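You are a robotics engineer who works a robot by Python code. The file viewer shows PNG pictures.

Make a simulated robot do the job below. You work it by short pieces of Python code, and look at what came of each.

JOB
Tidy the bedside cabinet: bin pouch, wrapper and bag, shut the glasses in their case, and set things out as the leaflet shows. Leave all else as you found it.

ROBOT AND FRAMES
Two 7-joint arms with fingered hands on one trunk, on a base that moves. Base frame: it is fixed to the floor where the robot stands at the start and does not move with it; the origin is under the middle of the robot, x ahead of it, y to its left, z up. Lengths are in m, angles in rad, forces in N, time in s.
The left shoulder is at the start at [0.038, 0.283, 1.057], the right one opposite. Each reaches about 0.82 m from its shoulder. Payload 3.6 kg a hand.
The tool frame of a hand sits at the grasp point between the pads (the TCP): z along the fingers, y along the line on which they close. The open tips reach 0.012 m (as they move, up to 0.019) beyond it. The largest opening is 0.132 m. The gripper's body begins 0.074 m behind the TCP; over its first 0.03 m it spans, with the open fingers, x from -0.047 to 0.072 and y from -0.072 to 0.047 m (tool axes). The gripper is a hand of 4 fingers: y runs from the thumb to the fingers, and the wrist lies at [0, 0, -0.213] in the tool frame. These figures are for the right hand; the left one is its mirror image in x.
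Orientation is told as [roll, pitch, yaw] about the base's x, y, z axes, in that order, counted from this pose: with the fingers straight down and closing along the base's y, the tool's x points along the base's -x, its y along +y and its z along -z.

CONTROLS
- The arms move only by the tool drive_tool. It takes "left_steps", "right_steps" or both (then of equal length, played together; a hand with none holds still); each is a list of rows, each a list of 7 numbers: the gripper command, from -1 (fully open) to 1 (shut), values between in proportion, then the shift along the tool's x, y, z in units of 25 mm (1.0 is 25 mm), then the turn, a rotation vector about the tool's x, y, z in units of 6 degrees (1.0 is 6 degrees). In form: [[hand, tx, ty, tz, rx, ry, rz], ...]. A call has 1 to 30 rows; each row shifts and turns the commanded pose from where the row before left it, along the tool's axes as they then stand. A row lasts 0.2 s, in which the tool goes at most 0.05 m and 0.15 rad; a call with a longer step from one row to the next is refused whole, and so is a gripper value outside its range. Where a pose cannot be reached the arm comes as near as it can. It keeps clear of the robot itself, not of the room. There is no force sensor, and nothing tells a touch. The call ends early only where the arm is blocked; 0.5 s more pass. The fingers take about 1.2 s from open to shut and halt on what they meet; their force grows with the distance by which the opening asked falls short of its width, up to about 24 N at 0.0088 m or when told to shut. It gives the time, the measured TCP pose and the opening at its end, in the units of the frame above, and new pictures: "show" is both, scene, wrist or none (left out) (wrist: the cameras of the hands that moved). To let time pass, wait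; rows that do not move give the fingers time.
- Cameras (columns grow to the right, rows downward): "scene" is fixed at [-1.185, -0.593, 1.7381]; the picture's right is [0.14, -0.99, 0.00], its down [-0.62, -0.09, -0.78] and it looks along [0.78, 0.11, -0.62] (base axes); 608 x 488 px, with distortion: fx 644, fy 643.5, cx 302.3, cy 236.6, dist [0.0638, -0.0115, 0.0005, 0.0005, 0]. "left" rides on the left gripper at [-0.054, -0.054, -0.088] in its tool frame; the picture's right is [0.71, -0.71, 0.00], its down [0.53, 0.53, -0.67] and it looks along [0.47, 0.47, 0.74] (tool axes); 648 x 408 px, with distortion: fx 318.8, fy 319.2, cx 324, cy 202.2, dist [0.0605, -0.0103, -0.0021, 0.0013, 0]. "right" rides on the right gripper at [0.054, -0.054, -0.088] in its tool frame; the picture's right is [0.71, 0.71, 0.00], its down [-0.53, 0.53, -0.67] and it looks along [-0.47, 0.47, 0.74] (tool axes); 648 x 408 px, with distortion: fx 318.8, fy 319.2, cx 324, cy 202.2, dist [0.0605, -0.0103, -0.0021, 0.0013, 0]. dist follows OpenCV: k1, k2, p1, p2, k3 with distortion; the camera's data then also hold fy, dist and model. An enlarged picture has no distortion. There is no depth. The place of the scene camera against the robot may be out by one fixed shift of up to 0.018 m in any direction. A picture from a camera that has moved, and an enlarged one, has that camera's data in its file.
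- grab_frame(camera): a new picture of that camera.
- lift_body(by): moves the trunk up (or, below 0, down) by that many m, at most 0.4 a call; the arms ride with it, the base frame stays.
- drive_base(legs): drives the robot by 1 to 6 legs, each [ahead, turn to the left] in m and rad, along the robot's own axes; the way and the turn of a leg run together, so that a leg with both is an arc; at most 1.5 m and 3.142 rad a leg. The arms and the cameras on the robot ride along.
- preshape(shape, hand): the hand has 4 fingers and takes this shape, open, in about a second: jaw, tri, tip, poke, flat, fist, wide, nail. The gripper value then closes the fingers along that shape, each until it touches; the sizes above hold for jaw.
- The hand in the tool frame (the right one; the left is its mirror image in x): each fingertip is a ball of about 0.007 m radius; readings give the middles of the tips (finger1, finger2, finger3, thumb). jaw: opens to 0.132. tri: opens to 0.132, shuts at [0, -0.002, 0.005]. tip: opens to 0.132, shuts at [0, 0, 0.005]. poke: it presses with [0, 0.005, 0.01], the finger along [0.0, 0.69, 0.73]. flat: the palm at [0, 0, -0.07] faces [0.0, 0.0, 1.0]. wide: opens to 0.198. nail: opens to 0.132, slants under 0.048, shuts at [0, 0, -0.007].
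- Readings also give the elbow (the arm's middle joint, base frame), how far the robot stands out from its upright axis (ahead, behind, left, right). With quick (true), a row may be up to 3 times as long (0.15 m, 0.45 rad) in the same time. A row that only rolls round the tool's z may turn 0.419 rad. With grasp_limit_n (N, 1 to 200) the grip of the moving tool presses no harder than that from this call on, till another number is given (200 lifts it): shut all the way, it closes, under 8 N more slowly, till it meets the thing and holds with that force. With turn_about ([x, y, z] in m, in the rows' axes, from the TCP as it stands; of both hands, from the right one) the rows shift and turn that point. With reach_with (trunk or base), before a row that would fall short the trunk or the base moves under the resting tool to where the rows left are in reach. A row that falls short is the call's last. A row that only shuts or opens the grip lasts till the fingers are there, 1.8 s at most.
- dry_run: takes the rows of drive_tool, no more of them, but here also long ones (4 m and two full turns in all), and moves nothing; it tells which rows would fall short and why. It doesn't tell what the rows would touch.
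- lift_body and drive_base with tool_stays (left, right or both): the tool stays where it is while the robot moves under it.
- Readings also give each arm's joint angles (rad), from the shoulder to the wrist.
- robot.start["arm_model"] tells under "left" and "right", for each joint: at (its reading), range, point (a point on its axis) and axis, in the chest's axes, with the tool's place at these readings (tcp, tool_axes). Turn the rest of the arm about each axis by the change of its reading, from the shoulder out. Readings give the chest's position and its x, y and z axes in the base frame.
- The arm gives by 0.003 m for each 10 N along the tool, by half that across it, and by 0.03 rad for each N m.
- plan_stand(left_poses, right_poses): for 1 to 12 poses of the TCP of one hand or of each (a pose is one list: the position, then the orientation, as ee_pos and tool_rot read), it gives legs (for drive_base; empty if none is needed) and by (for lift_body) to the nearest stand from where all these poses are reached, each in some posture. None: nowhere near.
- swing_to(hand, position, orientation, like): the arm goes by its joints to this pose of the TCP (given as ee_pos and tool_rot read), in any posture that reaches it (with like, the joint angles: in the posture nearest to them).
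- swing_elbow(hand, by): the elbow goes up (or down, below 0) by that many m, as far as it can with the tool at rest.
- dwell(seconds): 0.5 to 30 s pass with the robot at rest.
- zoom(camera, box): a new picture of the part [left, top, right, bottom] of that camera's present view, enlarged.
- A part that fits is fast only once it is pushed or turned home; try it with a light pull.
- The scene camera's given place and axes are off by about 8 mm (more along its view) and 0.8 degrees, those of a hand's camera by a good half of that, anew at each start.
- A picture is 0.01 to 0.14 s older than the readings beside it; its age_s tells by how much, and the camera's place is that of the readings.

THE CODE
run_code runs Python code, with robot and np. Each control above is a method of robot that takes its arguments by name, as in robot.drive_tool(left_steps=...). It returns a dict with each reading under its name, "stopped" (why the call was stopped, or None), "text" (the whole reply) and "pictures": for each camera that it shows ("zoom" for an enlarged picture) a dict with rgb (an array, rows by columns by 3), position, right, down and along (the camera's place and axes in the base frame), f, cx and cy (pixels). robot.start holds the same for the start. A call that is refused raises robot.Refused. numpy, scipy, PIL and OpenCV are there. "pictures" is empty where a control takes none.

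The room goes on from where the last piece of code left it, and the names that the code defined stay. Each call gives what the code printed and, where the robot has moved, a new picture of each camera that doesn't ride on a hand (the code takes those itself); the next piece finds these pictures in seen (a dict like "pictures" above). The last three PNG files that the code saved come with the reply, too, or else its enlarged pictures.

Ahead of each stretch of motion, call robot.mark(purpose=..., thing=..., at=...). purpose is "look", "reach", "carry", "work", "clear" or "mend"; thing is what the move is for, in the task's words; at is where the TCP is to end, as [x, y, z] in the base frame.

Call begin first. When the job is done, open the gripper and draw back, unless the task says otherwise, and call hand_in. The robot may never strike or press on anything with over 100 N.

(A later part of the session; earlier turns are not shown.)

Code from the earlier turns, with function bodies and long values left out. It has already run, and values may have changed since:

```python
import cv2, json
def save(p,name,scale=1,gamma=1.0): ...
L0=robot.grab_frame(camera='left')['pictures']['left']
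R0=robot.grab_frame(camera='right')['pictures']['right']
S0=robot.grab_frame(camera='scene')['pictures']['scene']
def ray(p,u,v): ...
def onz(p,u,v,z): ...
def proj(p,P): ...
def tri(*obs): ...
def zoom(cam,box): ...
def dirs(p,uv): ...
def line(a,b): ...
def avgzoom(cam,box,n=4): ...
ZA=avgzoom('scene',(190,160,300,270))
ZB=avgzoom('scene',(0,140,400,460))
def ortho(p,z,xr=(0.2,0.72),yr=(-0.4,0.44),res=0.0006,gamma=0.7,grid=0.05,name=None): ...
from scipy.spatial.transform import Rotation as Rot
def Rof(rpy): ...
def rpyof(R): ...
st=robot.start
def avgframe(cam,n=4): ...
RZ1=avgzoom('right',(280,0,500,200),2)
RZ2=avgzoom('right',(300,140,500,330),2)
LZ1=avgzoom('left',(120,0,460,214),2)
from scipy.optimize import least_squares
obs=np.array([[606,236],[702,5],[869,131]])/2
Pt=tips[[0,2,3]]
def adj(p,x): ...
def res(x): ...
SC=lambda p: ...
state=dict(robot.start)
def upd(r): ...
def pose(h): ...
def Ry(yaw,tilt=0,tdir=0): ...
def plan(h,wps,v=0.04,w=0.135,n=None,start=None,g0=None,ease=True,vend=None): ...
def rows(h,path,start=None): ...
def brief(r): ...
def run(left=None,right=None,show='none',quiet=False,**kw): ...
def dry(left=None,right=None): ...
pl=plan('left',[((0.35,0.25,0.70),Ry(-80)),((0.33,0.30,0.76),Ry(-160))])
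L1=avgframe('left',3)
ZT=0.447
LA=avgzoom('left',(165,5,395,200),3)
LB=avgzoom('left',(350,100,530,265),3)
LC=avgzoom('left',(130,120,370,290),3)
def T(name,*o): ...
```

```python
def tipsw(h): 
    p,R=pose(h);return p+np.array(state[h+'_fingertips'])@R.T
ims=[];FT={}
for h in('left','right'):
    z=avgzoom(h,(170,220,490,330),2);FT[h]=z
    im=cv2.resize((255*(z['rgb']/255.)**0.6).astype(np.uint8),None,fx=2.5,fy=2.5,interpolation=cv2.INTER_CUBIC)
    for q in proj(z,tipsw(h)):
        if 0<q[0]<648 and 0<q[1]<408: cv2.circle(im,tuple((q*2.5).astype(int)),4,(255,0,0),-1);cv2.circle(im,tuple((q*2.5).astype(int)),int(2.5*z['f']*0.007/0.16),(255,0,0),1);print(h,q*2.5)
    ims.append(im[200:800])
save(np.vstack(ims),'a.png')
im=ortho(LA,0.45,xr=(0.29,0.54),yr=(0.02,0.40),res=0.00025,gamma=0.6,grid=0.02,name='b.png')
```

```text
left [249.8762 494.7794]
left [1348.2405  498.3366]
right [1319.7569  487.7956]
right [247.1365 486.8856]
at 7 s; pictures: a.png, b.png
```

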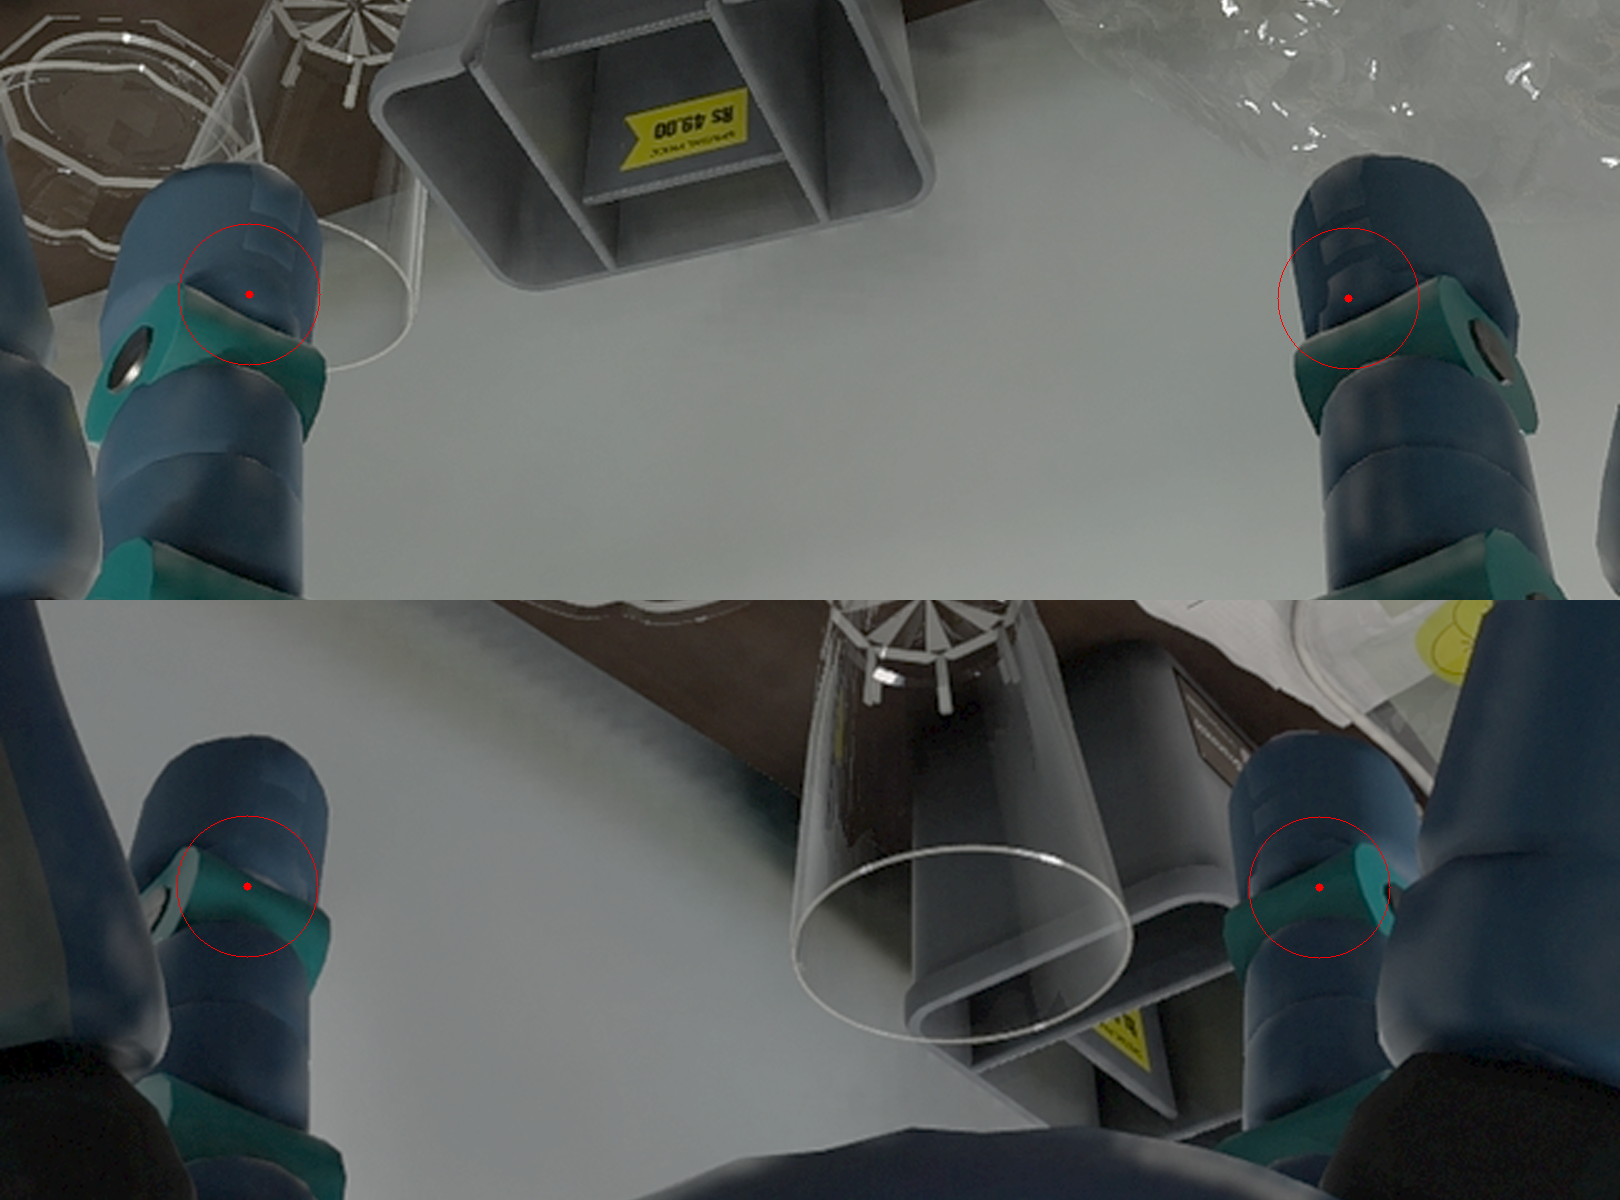

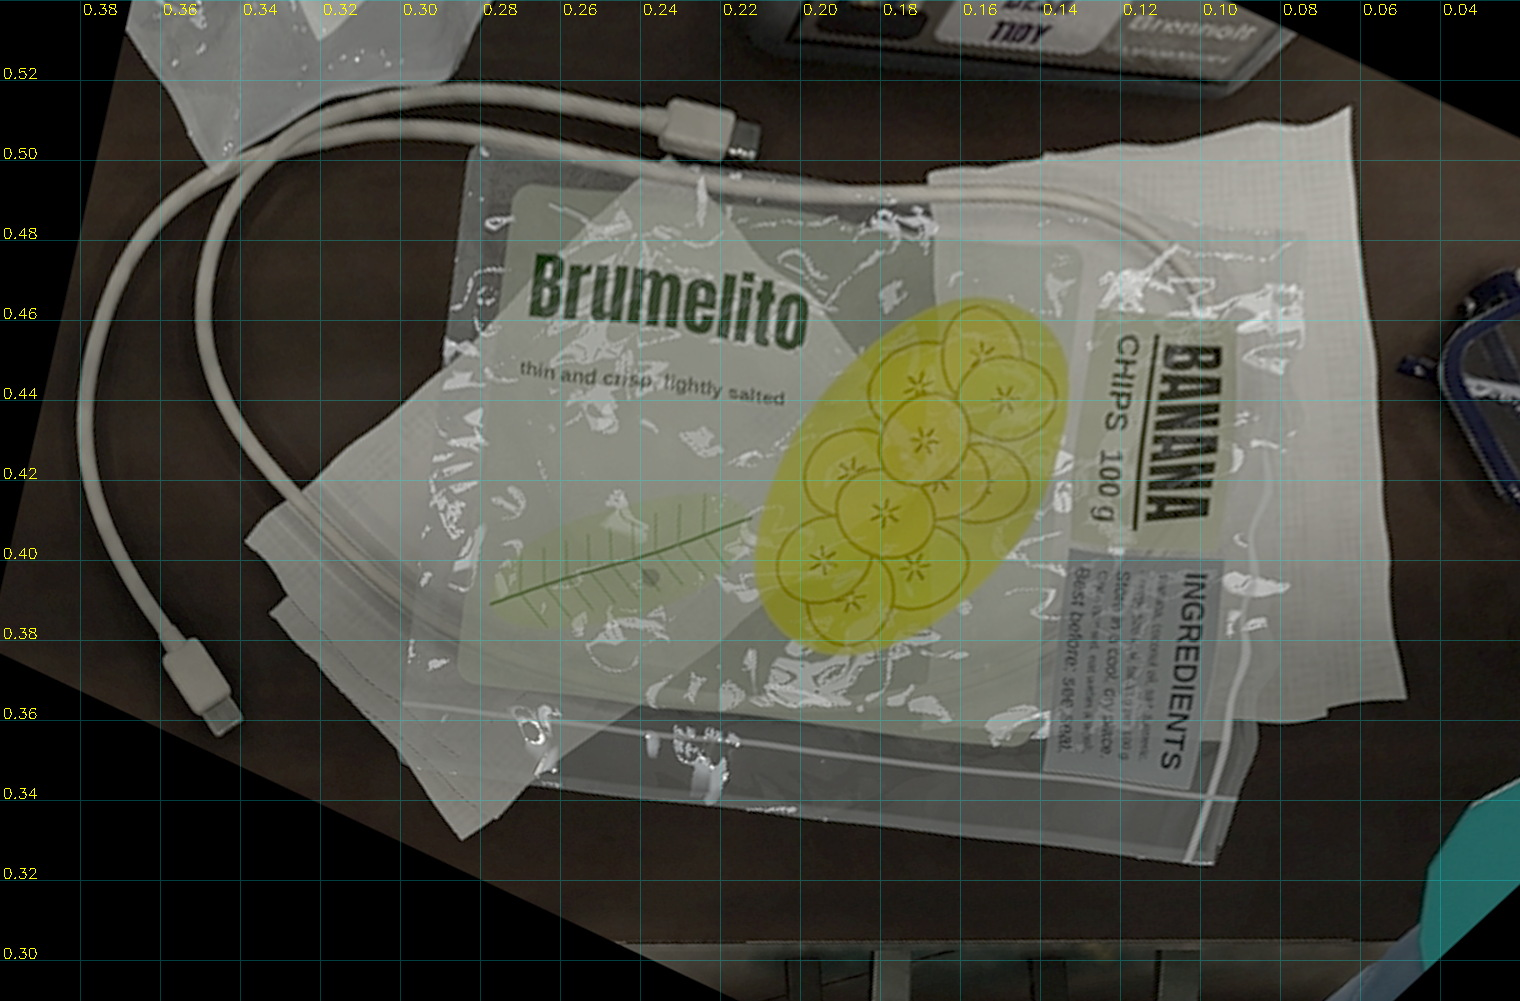

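```python
def cadj(p,x):
    q=dict(p);A=np.array([p['right'],p['down'],p['along']]).T
    q['position']=np.array(p['position'])+A@x[:3];B=A@Rot.from_rotvec(x[3:]).as_matrix()
    q['right'],q['down'],q['along']=B.T
    return q
for p in(L0,L1,LA,LB,LC,LZ1,FT['left']): p['cam']='left'
for p in(R0,RZ1,RZ2,FT['right']): p['cam']='right'
for p in(ZA,ZB,S0): p['cam']='scene'
OBS={}
def O(name,*o,flat=None):
    OBS.setdefault(name,{'o':[],'flat':flat})['o']+= [(p,u/s,v/s) for p,s,u,v in o]
O('star1',(LZ1,2,621,22),(LA,2.4,753,488))
O('star2',(LZ1,2,697,42),(LA,2.4,708,465))
O('leafA',(LZ1,2,390,426),(LA,2.4,1033,307))
O('leafB',(LZ1,2,499,71),(LA,2.4,838,494))
O('napkin',(LZ1,2,599,596),(LA,2.4,950,38),flat=0.002)
O('plug',(LZ1,2,347,680),(LA,2.4,1251,42),flat=0.004)
O('napkinR',(RZ2,2,593,302),(LC,2.4,727,435),flat=0.002)
O('napkinR2',(RZ2,2,987,5),(LC,2.4,316,26),flat=0.002)
O('tfoot',(RZ2,2,444,310),(LC,2.4,715,550))
O('B',(RZ2,2,826,270),(LC,2.4,692,238))
O('hinge',(RZ2,2,660,195),(LC,2.4,512,384))
O('temple',(RZ2,2,731,176),(LC,2.4,545,287))
O('pcorner',(RZ2,2,706,287),(LC,2.4,699,339))
O('BR',(ZA,2,895,311),(R0,2,343,300),flat=0)
O('FL',(L0,2,436,488),(R0,2,1264,514),(ZB,2.4,252,357),flat=0)
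O('FR',(ZA,2,724,838),flat=0)
O('BL',(LB,2.4,1039,439),flat=0)
O('plug2',(LZ1,2,347,680),(LA,2.4,1251,42))
del OBS['plug2']
pl_,Rl_=pose('left');pr_,Rr_=pose('right')
st_l=(np.array(st['left_ee_pos']),Rof(st['left_tool_rot']));st_r=(np.array(st['right_ee_pos']),Rof(st['right_tool_rot']))
# hand features: (pic,toolpose,hand, px for the finger at right-hand -x / +y or -y / +x)
HF=[([(FT['left'],(pl_,Rl_),'left',(1378/2.5,355/2.5),(228/2.5,363/2.5)),(FT['right'],(pr_,Rr_),'right',(247/2.5,336/2.5),(1312/2.5,331/2.5))],[-0.07,0,0.014]),
    ([(FT['left'],(pl_,Rl_),'left',(1441/2.5,478/2.5),(182/2.5,485/2.5)),(FT['right'],(pr_,Rr_),'right',(189/2.5,447/2.5),(1368/2.5,443/2.5))],[-0.06,-0.007,-0.01]),
    ([(L0,st_l,'left',(1172/2,162/2),(182/2,172/2)),(R0,st_r,'right',(238/2,208/2),(1043/2,208/2))],[0.008,-0.07,-0.04])]
KN=[(ZA,Pt[i],obs[i]) for i in range(3)]
CX={'left':np.zeros(6),'right':np.zeros(6),'scene':np.zeros(6)}
def C(p): return cadj(p,CX[p['cam']])
EXTRA=[]
def BA(verbose=True):
    global ZT,PTS
    names=list(OBS)
    X0=[]
    for n in names:
        o=OBS[n]['o'];X0.append(tri(*[(C(p),u,v) for p,u,v in o])[0] if len(o)>1 else onz(C(o[0][0]),o[0][1],o[0][2],ZT))
    x0=np.r_[CX['left'],CX['right'],CX['scene'],ZT,np.ravel([h[1] for h in HF]),np.ravel(X0)]
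    nh=len(HF)*3
    def res(x,det=False):
        cx={'left':x[:6],'right':x[6:12],'scene':x[12:18]};zt=x[18];hf=x[19:19+nh].reshape(-1,3);P=dict(zip(names,x[19+nh:].reshape(-1,3)));r=[];cache={};D={}
        def c(p):
            if id(p) not in cache: cache[id(p)]=cadj(p,cx[p['cam']])
            return cache[id(p)]
        for n in names:
            rr=[]
            for p,u,v in OBS[n]['o']:
                d=np.linalg.norm(P[n]-p['position']);sig=np.hypot(np.hypot(1.0,p['f']*0.0007/d),p['f']*0.002)
                rr+=list((proj(c(p),P[n])-[u,v])/sig)
            if OBS[n]['flat'] is not None: rr.append((P[n][2]-zt-OBS[n]['flat'])/(0.0005+OBS[n]['flat']*0.6))
            r+=rr;D[n]=np.round(rr,1)
        for (os_,_),f in zip(HF,hf):
            rr=[]
            for p,(tp,tR),h,ua,ub in os_:
                m=np.array([-1,1,1]) if h=='left' else 1
                for ff,uu in((f,ua),(np.array([-f[1],-f[0],f[2]]),ub)):
                    W_=tp+tR@(ff*m);d=np.linalg.norm(W_-p['position']);rr+=list((proj(c(p),W_)-uu)/(p['f']*0.0007/d))
            r+=rr;D[str(f)]=np.round(rr,1)
        for p,W_,uu in KN: r+=list((proj(c(p),W_)-uu)/3)
        # rectangle
        e1=P['BR']-P['FR'];e2=P['BL']-P['FL'];e3=P['FL']-P['FR']
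        r+=list((e1-e2)[:2]/0.001)+[e1@e3/np.linalg.norm(e3)/0.001]
        for f in EXTRA: r+=list(f(c,zt,P))
        for k in('left','right'): r+=list(cx[k]/[0.003,0.003,0.006,0.006,0.006,0.006])
        r+=list(cx['scene']/[0.012,0.012,0.016,0.01,0.01,0.01])
        return (D,P) if det else np.array(r)
    s=least_squares(res,x0,loss='soft_l1',x_scale=0.01)
    x=s.x;CX['left'],CX['right'],CX['scene'],ZT=x[:6],x[6:12],x[12:18],x[18]
    D,PTS=res(x,True)
    cov=np.linalg.pinv(s.jac.T@s.jac)
    print(CX,'ZT',ZT,'+-',cov[18,18]**.5,'cost',s.cost)
    if verbose:
        for n in D: print(n,PTS.get(n,''),D[n])
BA()
```

```text
{'left': array([-0.001 ,  0.0027,  0.0102, -0.0002,  0.0011, -0.0001]), 'right': array([ 0.0006,  0.0026,  0.0023, -0.0046, -0.0024, -0.0004]), 'scene': array([-0.0045, -0.002 , -0.0005,  0.0001, -0.0156, -0.0021])} ZT 0.44345726068727437 +- 0.0036834630989139652 cost 12.809855132548416
star1 [0.4072 0.1912 0.447 ] [0.1 0.  0.2 0.1]
star2 [0.3968 0.1845 0.448 ] [0.1 0.  0.2 0.1]
leafA [0.3949 0.2741 0.4512] [-0. -0. -0. -0.]
leafB [0.4168 0.2102 0.4488] [-0. -0. -0. -0.]
napkin [0.3385 0.2802 0.4446] [-0.1  0.4 -0.2  0.2 -0.5]
plug [0.3658 0.3381 0.4467] [-0.1  0.1 -0.2 -0.  -0.3]
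napkinR [0.5191 0.0611 0.4465] [-0.4 -0.   0.1 -0.6  0.6]
napkinR2 [0.3731 0.0472 0.4467] [ 0.1 -0.7  0.6  0.1  0.7]
tfoot [0.5563 0.0305 0.4457] [-0.1  0.1 -0.1 -0.1]
B [0.4556 0.0957 0.4542] [-0.3  0.5 -0.3 -0.6]
hinge [0.4715 0.0288 0.4607] [-0.1  0.1 -0.1 -0.1]
temple [0.4563 0.0478 0.4479] [ 0.1 -0.1  0.1  0.1]
pcorner [0.4859 0.0767 0.452 ] [ 0.2 -0.4  0.2  0.4]
BR [ 0.6451 -0.1999  0.4434] [-0.1  0.1 -0.3  0.5 -0.1]
FL [0.3122 0.4168 0.4433] [-0.8  0.7  0.2 -0.  -0.1  0.1 -0.2]
FR [ 0.3149 -0.2017  0.4435] [0.2 0.2 0. ]
BL [0.6427 0.4192 0.4435] [-1.  -0.3  0.2]
[-0.0491 -0.0119 -0.0014]  [ 0.6  0.2  1.9 -0.5 -0.3 -0.3  0.1  0.8]
[-0.0528 -0.0119 -0.0107]  [ 0.4 -0.   0.3 -0.6  0.  -0.1 -0.1  0.9]
[ 0.0156 -0.058  -0.0426]  [-0.3  1.1 -3.3 -0.3  0.8 -0.4 -0.2 -0.2]
at 7 s; pictures: none, as the robot has not moved
```

```python
def ps(l=None,r=None):
    f=lambda L:[list(map(float,p))+list(map(float,rpyof(R))) for p,R in L]
    kw={}
    if l: kw['left_poses']=f(l)
    if r: kw['right_poses']=f(r)
    return robot.plan_stand(**kw)['text'].replace('\n',' ')
print('L pouch',ps(l=[((0.40,0.19,0.45),Ry(-160))]))
print('L wrapper',ps(l=[((0.545,0.32,0.45),Ry(-160))]))
print('L bag',ps(l=[((0.59,0.34,0.48),Ry(-160))]))
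print('L bin',ps(l=[((0.185,-0.47,0.36),Ry(-230))]))
print('L bin tilt',ps(l=[((0.185,-0.47,0.40),Ry(-230,35,-90))]))
for y in (0.05,0.1,0.14,0.18):
    print('R pouch',y,ps(r=[((0.36,y,0.45),Ry(0))]),'|',ps(r=[((0.36,y,0.45),Ry(45,10,50))]))
print('R dish',ps(r=[((0.56,-0.01,0.46),Ry(0))]))
print('L tumbler',ps(l=[((0.556,-0.01,0.53),Ry(-160))]))
print('R wrapper',ps(r=[((0.545,0.32,0.45),Ry(0,20,45))]))
print('both',ps(l=[((0.545,0.32,0.45),Ry(-160))],r=[((0.38,0.18,0.45),Ry(0))]))
```

```text
L pouch legs: [] by: -0.1
L wrapper legs: [] by: -0.3
L bag legs: [] by: -0.3
L bin legs: [[0.0, 0.983], [-0.2704, 0.0], [0.0, -1.506]] by: -0.3
L bin tilt legs: [[0.0, 1.107], [-0.1677, 0.0], [0.0, -1.63]] by: -0.2
R pouch 0.05 legs: [] by: -0.2 | legs: [] by: -0.2
R pouch 0.1 legs: [] by: -0.3 | legs: [] by: -0.2
R pouch 0.14 legs: [[0.0, -1.571], [-0.075, 0.0], [0.0, 1.571]] by: -0.2 | legs: [] by: -0.3
R pouch 0.18 legs: [[0.0, -1.571], [-0.075, 0.0], [0.0, 1.571]] by: -0.3 | legs: [[0.0, -1.571], [-0.075, 0.0], [0.0, 1.571]] by: -0.2
R dish legs: [[0.0, 0.262]] by: -0.3
L tumbler legs: [[0.0, -0.262]] by: -0.2
R wrapper legs: [[0.0, -1.571], [-0.15, 0.0], [0.0, 1.833]] by: -0.3
both legs: [[0.0, -1.571], [-0.075, 0.0], [0.0, 1.571]] by: -0.3
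at 7 s; pictures: scene
```

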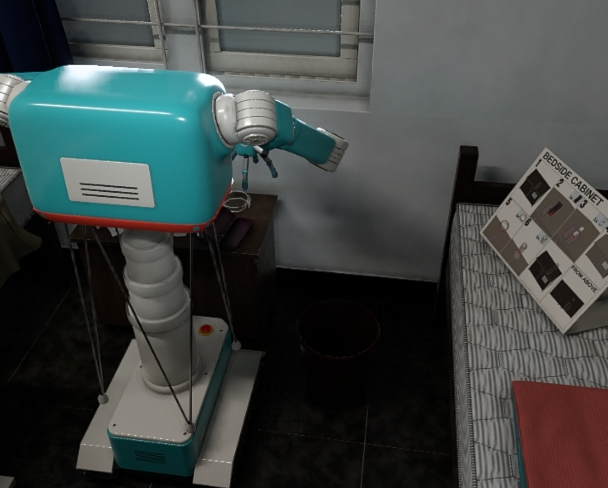

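```python
AM=robot.start['arm_model']
def chest(): return np.array(state['chest position']),np.array(state['chest axes']).T
def fk(h,q,ch=None):
    m=AM[h];Rm=np.eye(3);t=np.zeros(3);pts=[]
    for i in range(7):
        a=np.array(m['axis'][i]);a=a/np.linalg.norm(a);p=np.array(m['point'][i]);pts.append(Rm@p+t)
        Ri=Rot.from_rotvec(a*(q[i]-m['at'][i])).as_matrix();t=t+Rm@(p-Ri@p);Rm=Rm@Ri
    P=Rm@np.array(m['tcp'])+t;Rt=Rm@np.array(m['tool_axes']).T
    c,A=ch if ch is not None else chest()
    return c+A@P,A@Rt,np.array(pts)@A.T+c
for h in('left','right'):
    p,R,pts=fk(h,state[h+'_joint angles']);print(p,rpyof(R),pts[3],pose(h)[0])
def ik(h,p,R,q0=None,ch=None):
    q0=np.array(state[h+'_joint angles'] if q0 is None else q0);rg=np.array(AM[h]['range']);lo,hi=rg[:,0]+0.04,rg[:,1]-0.04
    def res(q):
        P,Rt,_=fk(h,q,ch);return np.r_[(P-p)*1000,Rot.from_matrix(Rt@R.T).as_rotvec()*200,(q-q0)*0.3]
    s=least_squares(res,np.clip(q0,lo+1e-3,hi-1e-3),bounds=(lo,hi));return s.x,np.linalg.norm(s.fun[:6]),fk(h,s.x,ch)[2]
def chat(bx,by,hd,dz=0,c0=None):
    c,A=chest();x0,y0,h0=state['robot x, y, heading'];Rz=Rot.from_euler('z',np.radians(hd)-h0).as_matrix()
    return Rz@(c-[x0,y0,0])+[bx,by,dz],Rz@A
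for h in('left','right'):
    q,e,pts=ik(h,*pose(h),ch=chat(0.005,0,0,-0.28));print(h,q,e,pts[3])
for hd in (0,8,15):
    for yaw in (0,90,180):
        q,e,pts=ik('right',np.array([0.349,0.165,0.45]),Ry(yaw),ch=chat(0.005,0,hd,-0.28));print('R pouch',hd,yaw,q.round(2),round(e,1),pts[3])
    q,e,pts=ik('left',np.array([0.545,0.32,0.45]),Ry(-160),ch=chat(0.005,0,hd,-0.28));print('L wr',hd,q.round(2),round(e,1),pts[3])
```

```text
[0.3287 0.2977 0.7628] [ 0.0003  0.0013 -2.7952] [0.1931 0.5523 1.0016] [0.3295 0.2986 0.7604]
[ 0.411  -0.1698  0.6894] [-0.0002 -0.0005 -0.0002] [ 0.2598 -0.4148  0.8723] [ 0.4116 -0.1692  0.6871]
left [ 1.3735  1.4001 -0.6005  2.1831  2.0619 -1.9503  0.0086] 0.0005260903477447535 [0.2178 0.5373 0.854 ]
right [ 1.3881  0.8398 -0.7782  1.9435  1.6702 -1.9671 -0.1838] 0.0005910114593027936 [ 0.3346 -0.424   0.7861]
R pouch 0 0 [ 1.18 -0.31 -0.99  1.05  0.8  -1.72 -0.19] 0.0 [ 0.275  -0.1139  0.6397]
R pouch 0 90 [ 1.29 -0.25 -1.14  1.06  1.01 -1.62 -1.68] 0.0 [ 0.2931 -0.119   0.6632]
R pouch 0 180 [ 1.71 -0.13 -1.65  1.21  1.57 -1.17 -2.96] 20.2 [ 0.3245 -0.1164  0.7675]
L wr 0 [ 1.05  0.88 -0.98  1.33  1.29 -1.49 -0.62] 0.0 [0.2926 0.4581 0.6953]
R pouch 8 0 [ 1.1  -0.16 -0.97  1.25  0.8  -1.79 -0.07] 0.0 [ 0.3091 -0.1184  0.6194]
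R pouch 8 90 [ 1.23 -0.08 -1.14  1.26  1.02 -1.66 -1.54] 0.0 [ 0.3344 -0.1239  0.6515]
R pouch 8 180 [ 1.64  0.   -1.62  1.28  1.57 -1.22 -2.96] 2.6 [ 0.363  -0.1087  0.76  ]
L wr 8 [ 1.18  0.64 -1.04  1.07  1.26 -1.49 -0.75] 0.0 [0.2773 0.4254 0.6952]
R pouch 15 0 [ 1.03 -0.04 -0.94  1.41  0.79 -1.85  0.03] 0.0 [ 0.3366 -0.118   0.6033]
R pouch 15 90 [ 1.18  0.05 -1.13  1.41  1.03 -1.69 -1.42] 0.0 [ 0.3684 -0.1231  0.6425]
R pouch 15 180 [ 1.28  0.1  -1.24  1.42  1.15 -1.59 -2.93] 0.0 [ 0.3825 -0.1225  0.6691]
L wr 15 [ 1.3   0.39 -1.06  0.76  1.24 -1.46 -0.91] 0.0 [0.2649 0.3815 0.7027]
at 7 s; pictures: none, as the robot has not moved
```

```python
robot.mark(purpose='reach',thing='pouch',at=[0.41,-0.17,0.61])
r=upd(robot.lift_body(by=-0.075));brief(r)
r=upd(robot.lift_body(by=-0.205,tool_stays='both'));brief(r);print(r['text'])
L2=avgframe('left',2);L2['cam']='left';R2=avgframe('right',2);R2['cam']='right'
save(L2,'a.png',2,0.7);save(R2,'b.png',2,0.7)
```

```text
left [0.3309, 0.2985, 0.6877] [-0.001, 0.002, -2.793] w 0.1319 q [0.73, 1.281, -0.817, 2.368, 1.26, -1.55, -0.037] el [0.1926, 0.555, 0.9202]
right [0.4106, -0.1696, 0.6142] [-0.001, 0.0, -0.001] w 0.1319 q [0.834, 0.672, -0.913, 1.895, 0.969, -1.707, -0.407] el [0.2731, -0.4237, 0.8053]
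t 8.2 chest [0.0273, -0.0004, 0.9816] base [0.0049, 0.0011, -0.002] stopped None
left [0.3314, 0.2983, 0.6874] [-0.001, 0.002, -2.793] w 0.1319 q [0.956, 1.461, -0.567, 2.508, 1.635, -1.655, 0.051] el [0.2189, 0.5646, 0.875]
right [0.4104, -0.1695, 0.6139] [0.001, 0.0, -0.001] w 0.1319 q [1.028, 0.731, -0.733, 2.122, 1.175, -1.957, -0.239] el [0.3183, -0.4242, 0.7288]
t 10.4 chest [0.0504, -0.0005, 0.8812] base [0.0049, 0.0011, -0.002] stopped None
time_s: 10.4
left_ee_pos: [0.3314, 0.2983, 0.6874]
left_tool_rot: [-0.001, 0.002, -2.793]
left_grip_width: 0.1319
left_shape: jaw
left_fingertips: [[-0.073, 0.0001, 0.0048], [-0.0005, 0.0732, 0.0049], [0.0729, -0.0007, 0.004], [0.0009, -0.0737, 0.0052]]
left_joint angles: [0.956, 1.461, -0.567, 2.508, 1.635, -1.655, 0.051]
left_elbow: [0.2189, 0.5646, 0.875]
left hand out of reach, approached as far as the arm can: row 1
right_ee_pos: [0.4104, -0.1695, 0.6139]
right_tool_rot: [0.001, 0.0, -0.001]
right_grip_width: 0.1319
right_shape: jaw
right_fingertips: [[0.0723, -0.0004, 0.0048], [0.0003, 0.072, 0.005], [-0.0722, 0.0002, 0.0051], [-0.0004, -0.0731, 0.0052]]
right_joint angles: [1.028, 0.731, -0.733, 2.122, 1.175, -1.957, -0.239]
right_elbow: [0.3183, -0.4242, 0.7288]
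trunk travel left (down, up): [-0.158, 0.518]
robot x, y, heading: [0.0049, 0.0011, -0.002]
stands out: [0.491, 0.25, 0.626, 0.499]
chest position: [0.0504, -0.0005, 0.8812]
chest axes: [[0.971, 0.0, -0.2392], [0.0, 1.0, 0.0], [0.2392, 0.0, 0.971]]
at 10 s; pictures: scene, a.png, b.png
```

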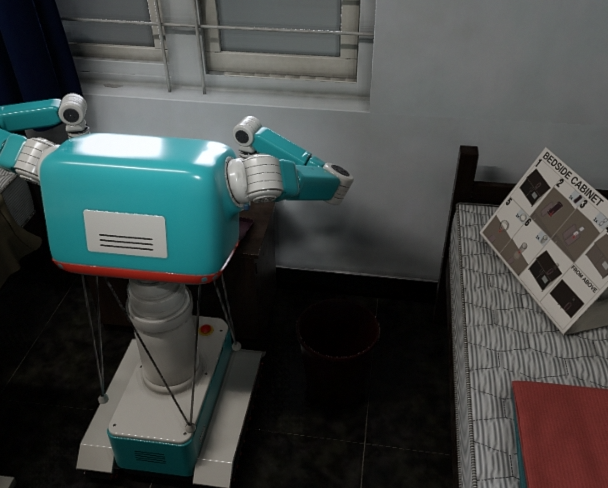

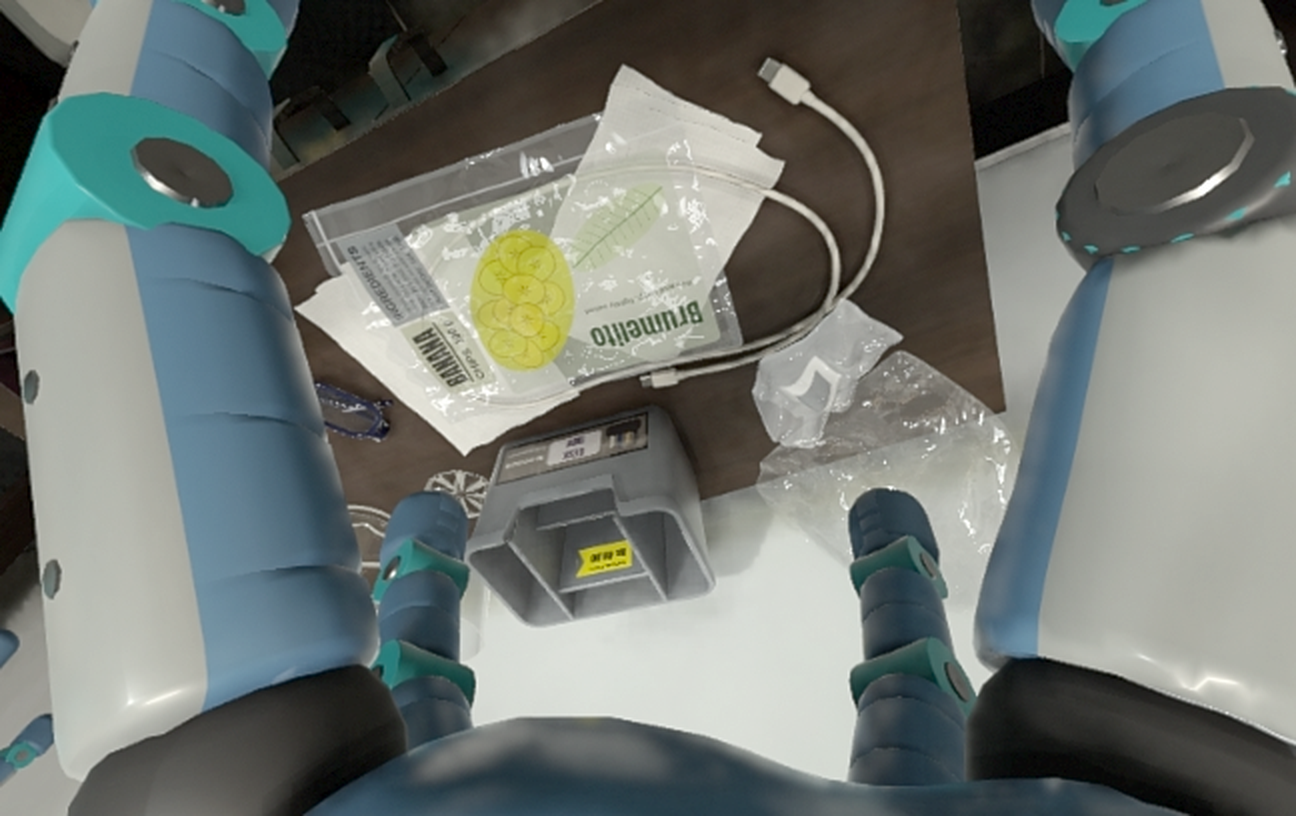

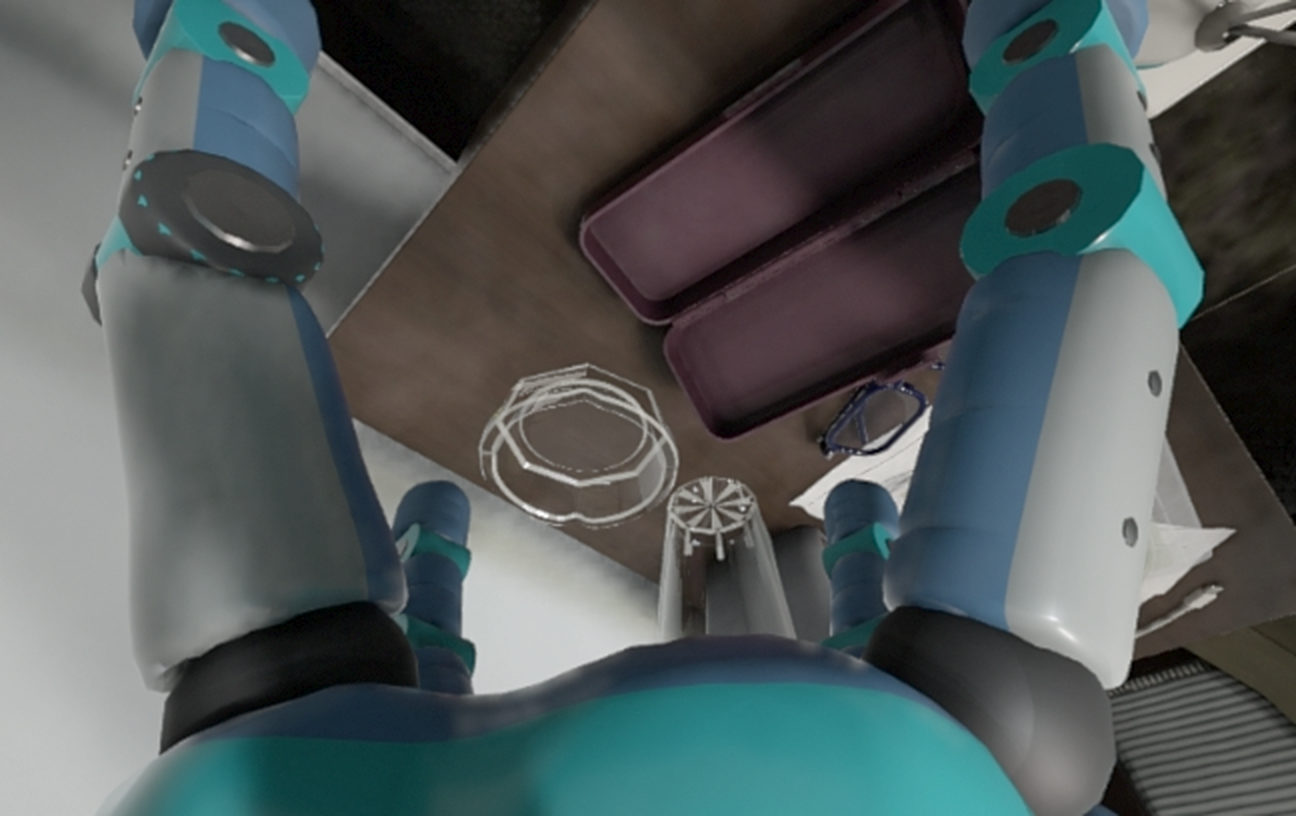

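```python
def az(cam,box,n=2):
    p=avgzoom(cam,box,n);p['cam']=cam;return p
R2a=az('right',(230,150,420,280));R2b=az('right',(270,0,500,230));L2b=az('left',(350,130,530,300));L2a=az('left',(130,20,440,240))
save(L2b,'a.png',2.4,0.9)
for yaw in (0,):
  for y in (0.13,0.165):
    dry(right=plan('right',[((0.35,0.0,0.58),Ry(yaw)),((0.349,y,0.53),Ry(yaw)),((0.349,y,0.455),Ry(yaw))]))
dry(left=plan('left',[((0.50,0.32,0.58),Ry(-160)),((0.545,0.32,0.455),Ry(-160))]))
print(ps(r=[((0.349,0.165,0.455),Ry(0))]),ps(r=[((0.349,0.14,0.455),Ry(0))]),ps(r=[((0.349,0.12,0.455),Ry(0))]))
ortho(C(L2a),ZT+0.006,xr=(0.29,0.54),yr=(0.02,0.40),res=0.00025,gamma=0.7,grid=0.02,name='b.png');
```

```text
12 every row is in reach
right fingertips at the last pose, as now bent (base frame): [[0.277, 0.13, 0.449], [0.348, 0.202, 0.449], [0.421, 0.13, 0.449], [0.349, 0.057, 0.449]]
13 right hand would fall short: row 10, 11, 12, 13 (row 10: the arm would meet the robot's body; short by 0.022 m and 0.0 rad; no clear posture reaches the last pose from here; it does with the tool turned by [0.262, 0.0, 0.0] rad about the base axes; with reach_with the robot looks for a place from which the rows are in reach)
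right fingertips at the last pose, as now bent (base frame): [[0.277, 0.165, 0.449], [0.348, 0.237, 0.449], [0.421, 0.165, 0.449], [0.349, 0.092, 0.449]]
10 every row is in reach
left fingertips at the last pose, as now bent (base frame): [[0.475, 0.296, 0.448], [0.569, 0.252, 0.449], [0.612, 0.346, 0.448], [0.519, 0.389, 0.448]]
legs: [[0.0, -1.571], [-0.075, 0.0], [0.0, 1.571]] by: -0.1 legs: [[0.0, -1.571], [-0.075, 0.0], [0.0, 1.571]] by: 0.0 legs: [] by: -0.1
at 10 s; pictures: scene, a.png, b.png
```

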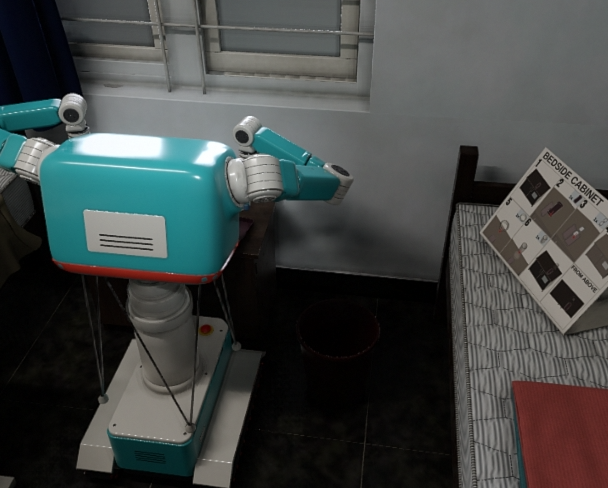

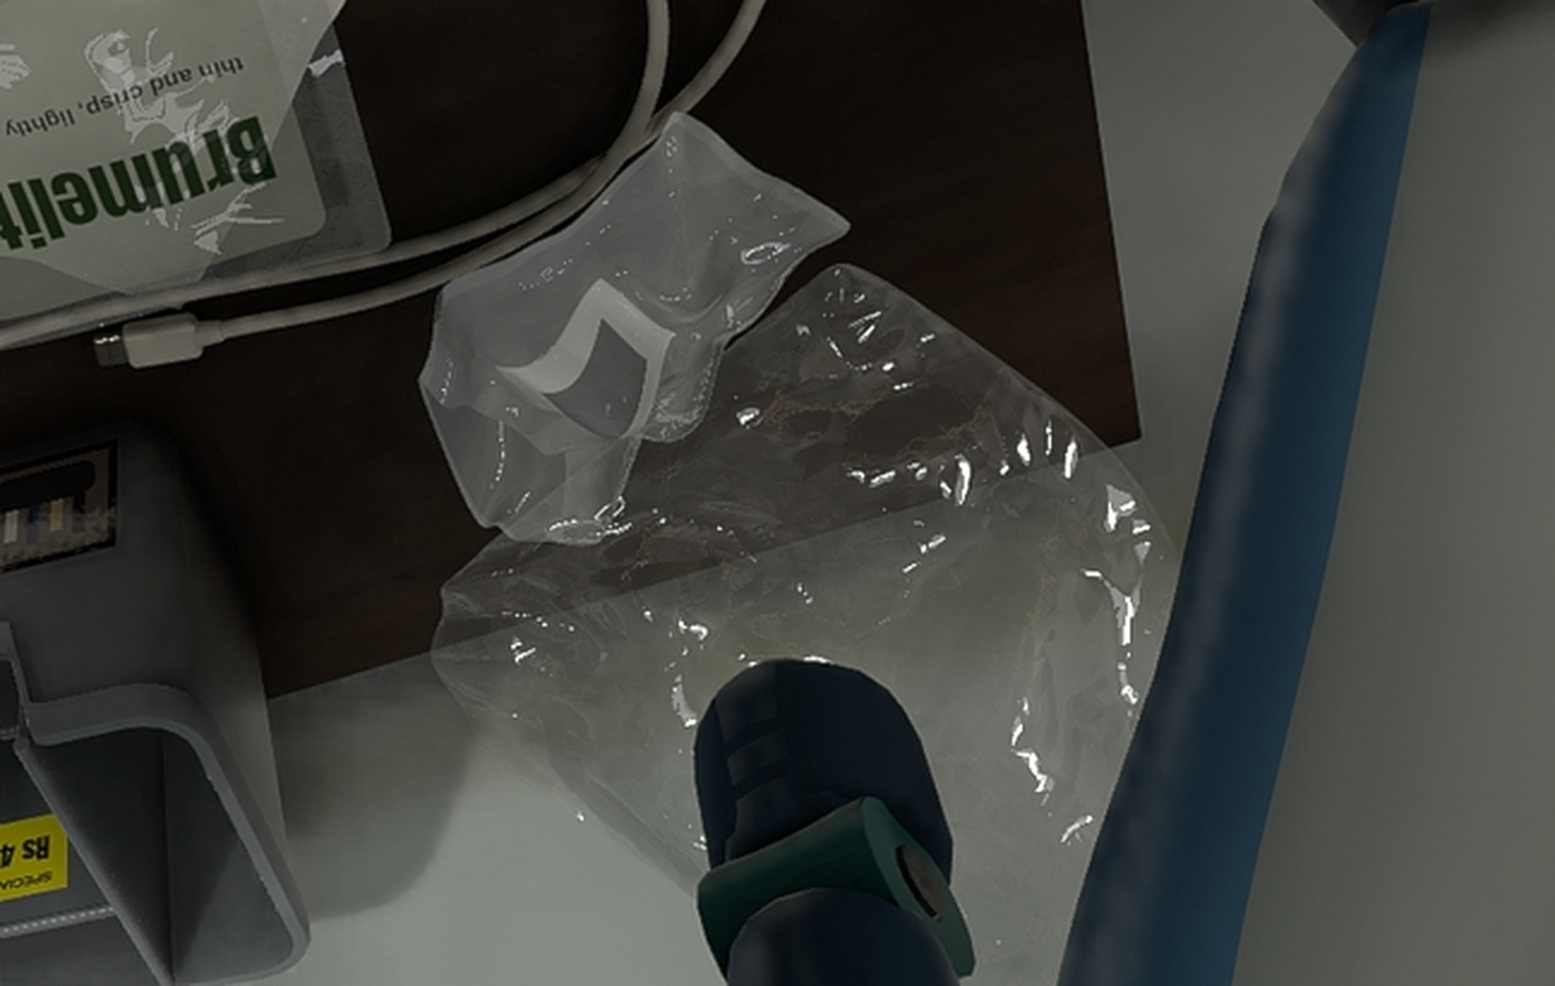

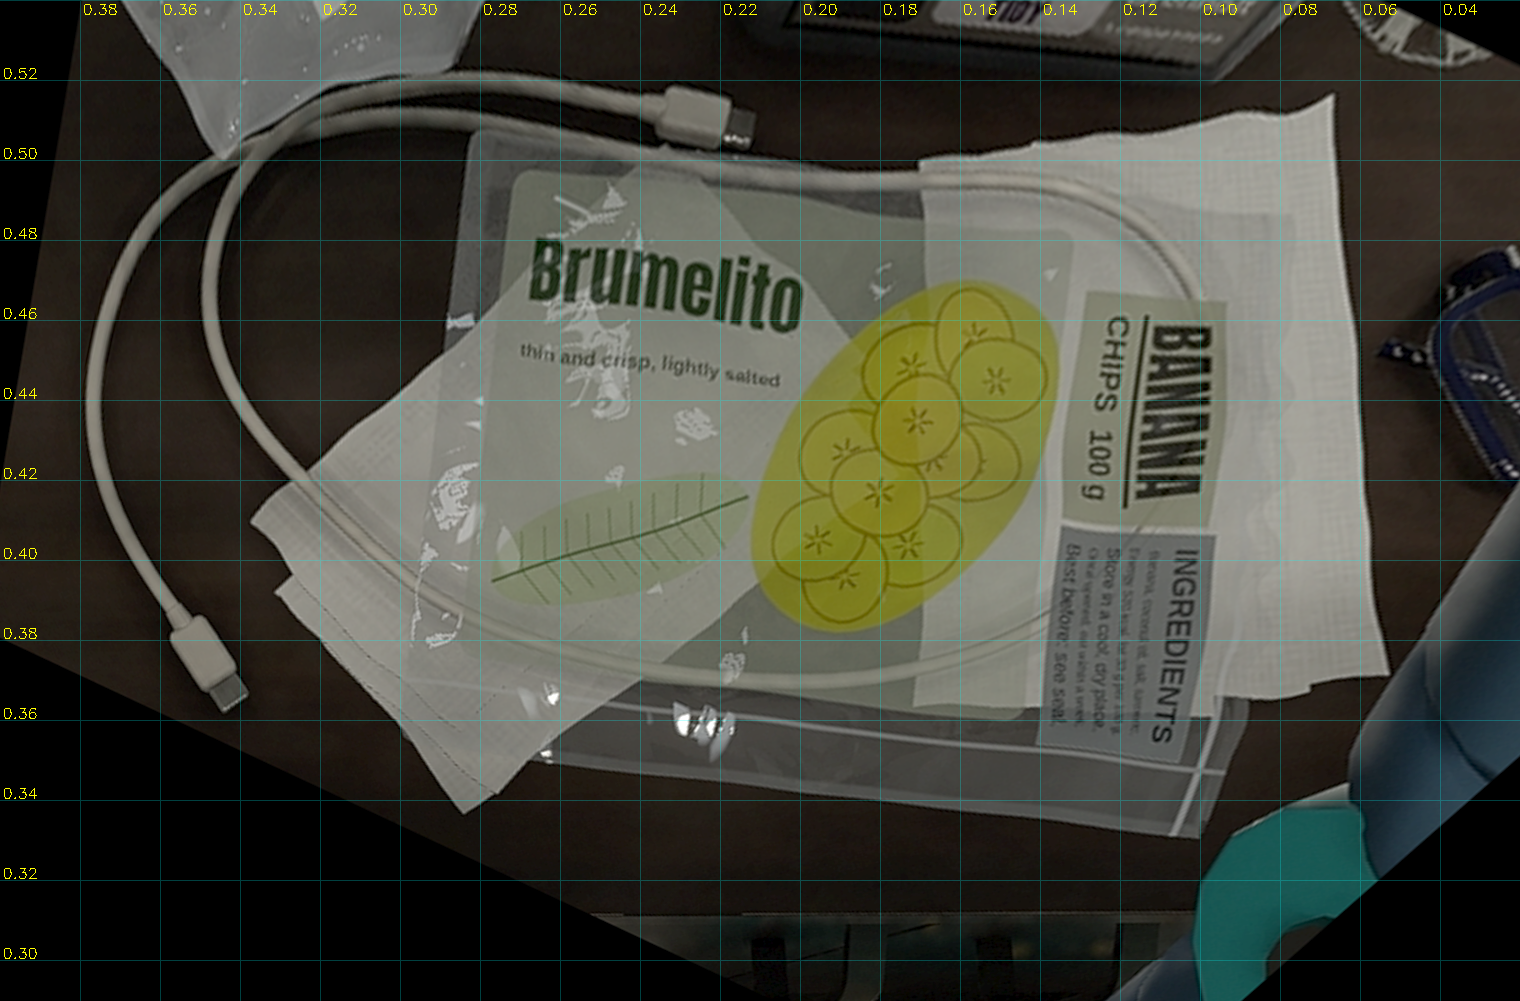

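```python
def T(name,*o): 
    X,e=tri(*[(C(p),u/s,v/s) for p,s,u,v in o]);print(name,X,e);return X
for n,a,b in (('wA',(764,228),(851,226)),('wB',(606,117),(680,113)),('wC',(375,378),(419,380)),('wC2',(395,290),(440,290)),('lab',(537,271),(599,279)),('labL',(443,352),(497,366)),('labR',(601,323),(671,334)),('labB',(556,412),(622,436)),('wD',(436,500),(484,524)),('wE',(543,515),(605,541)),('bagF',(758,265),(840,264)),('bagL',(400,587),(443,587)),('bagL2',(390,652),(432,652)),('h1',(675,410),(747,417)),('h2',(836,517),(930,545)),('h3',(463,630),(520,652)),('h4',(617,685),(687,710)),('h5',(863,470),(962,482)),('BL',(1039,439),(1141,438)),('plug',(80,348),(97,350))):
    T(n,(LB,2.4,*a),(L2b,2.4,*b))
print('wall',[onz(C(L1),u/2,v/2,0.08) for u,v in((940,148),(1060,95))])
robot.mark(purpose='reach',thing='pouch',at=[0.348,0.133,0.46])
r=upd(robot.preshape(shape='tip',hand='right'));print(state['right_fingertips'],state['right_grip_width'])
```

```text
wA [0.5511 0.3708 0.442 ] [0.0017, 0.0017]
wB [0.5064 0.3441 0.4425] [0.0016, 0.0016]
wC [0.5569 0.2712 0.4371] [0.0016, 0.0016]
wC2 [0.5356 0.2841 0.4344] [0.0014, 0.0014]
lab [0.5325 0.3182 0.4529] [0.0014, 0.0014]
labL [0.5395 0.2918 0.461 ] [0.0016, 0.0016]
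labR [0.5489 0.3282 0.4587] [0.0016, 0.0016]
labB [0.5551 0.3119 0.4775] [0.0015, 0.0015]
wD [0.5709 0.2772 0.4746] [0.0012, 0.0012]
wE [0.5819 0.3005 0.4801] [0.0015, 0.0015]
bagF [0.5629 0.3673 0.4393] [0.0014, 0.0014]
bagL [0.6291 0.2532 0.4357] [0.0017, 0.0017]
bagL2 [0.6496 0.2429 0.4382] [0.0018, 0.0018]
h1 [0.5888 0.3382 0.4501] [0.0015, 0.0015]
h2 [0.6064 0.3646 0.4868] [0.0017, 0.0017]
h3 [0.6125 0.2714 0.4779] [0.0022, 0.0022]
h4 [0.6406 0.3028 0.4858] [0.0022, 0.0022]
h5 [0.6126 0.3763 0.467 ] [0.0024, 0.0024]
BL [0.6471 0.4228 0.4396] [0.0017, 0.0017]
plug [0.5197 0.2048 0.432 ] [0.0016, 0.0016]
wall [array([0.6723, 0.512 , 0.08  ]), array([0.6709, 0.6352, 0.08  ])]
[[0.092, 0.0002, -0.0055], [0.0003, 0.072, 0.005], [-0.0921, 0.0, -0.005], [-0.0004, -0.0731, 0.0052]] 0.132
at 11 s; pictures: scene
```

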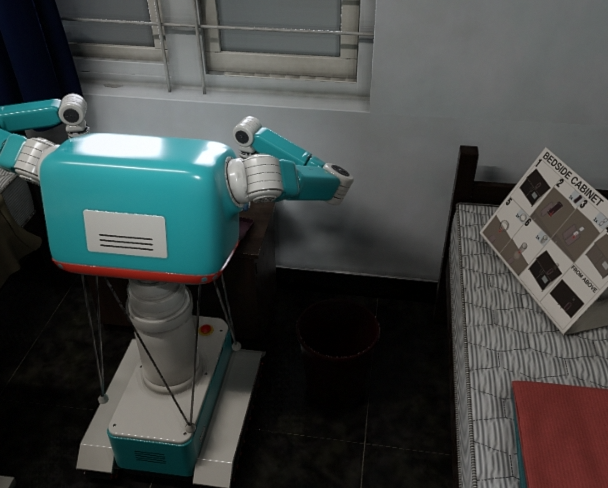

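```python
pr=plan('right',[((0.365,0.0,0.59),Ry(0),-0.3),((0.349,0.11,0.54),Ry(0),0.2),((0.348,0.133,0.49),Ry(0),0.2)])
pl=plan('left',[((0.45,0.36,0.62),Ry(-170))],n=len(pr))
dry(left=pl,right=pr)
r=run(left=pl,right=pr);print(state['right_fingertips'])
def af(cam,n=2):
    p=avgframe(cam,n);p['cam']=cam;return p
R3=af('right');L3=af('left');save(R3,'a.png',2,0.8);save(L3,'b.png',2,0.8)
```

```text
11 every row is in reach
left fingertips at the last pose, as now bent (base frame): [[0.378, 0.348, 0.614], [0.462, 0.288, 0.614], [0.522, 0.373, 0.614], [0.437, 0.432, 0.614]]
right fingertips at the last pose, as now bent (base frame): [[0.256, 0.133, 0.497], [0.348, 0.205, 0.487], [0.44, 0.133, 0.497], [0.348, 0.06, 0.487]]
left [0.4507, 0.3617, 0.6206] [0.003, 0.008, -2.969] w 0.1319 q [0.913, 1.337, -0.691, 2.005, 1.417, -1.576, -0.564] el [0.2312, 0.5525, 0.8369]
right [0.3482, 0.1324, 0.4932] [0.001, 0.002, -0.001] w 0.0527 q [1.368, -0.084, -1.333, 1.283, 1.044, -1.522, 0.052] el [0.3374, -0.1579, 0.736]
t 14.7 chest [0.0512, 0.0002, 0.8807] base [0.0049, 0.0011, -0.002] stopped None
left err mm [0.7 1.7 0.6] deg [-0.1 -0.5 -0.1]
right err mm [ 0.2 -0.6  3.2] deg [ 0.1  0.1 -0.1]
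[[0.0958, 0.0006, -0.0097], [0.0004, 0.0333, 0.0046], [-0.0938, 0.0, -0.0079], [-0.0004, -0.0324, 0.0051]]
at 15 s; pictures: scene, a.png, b.png
```

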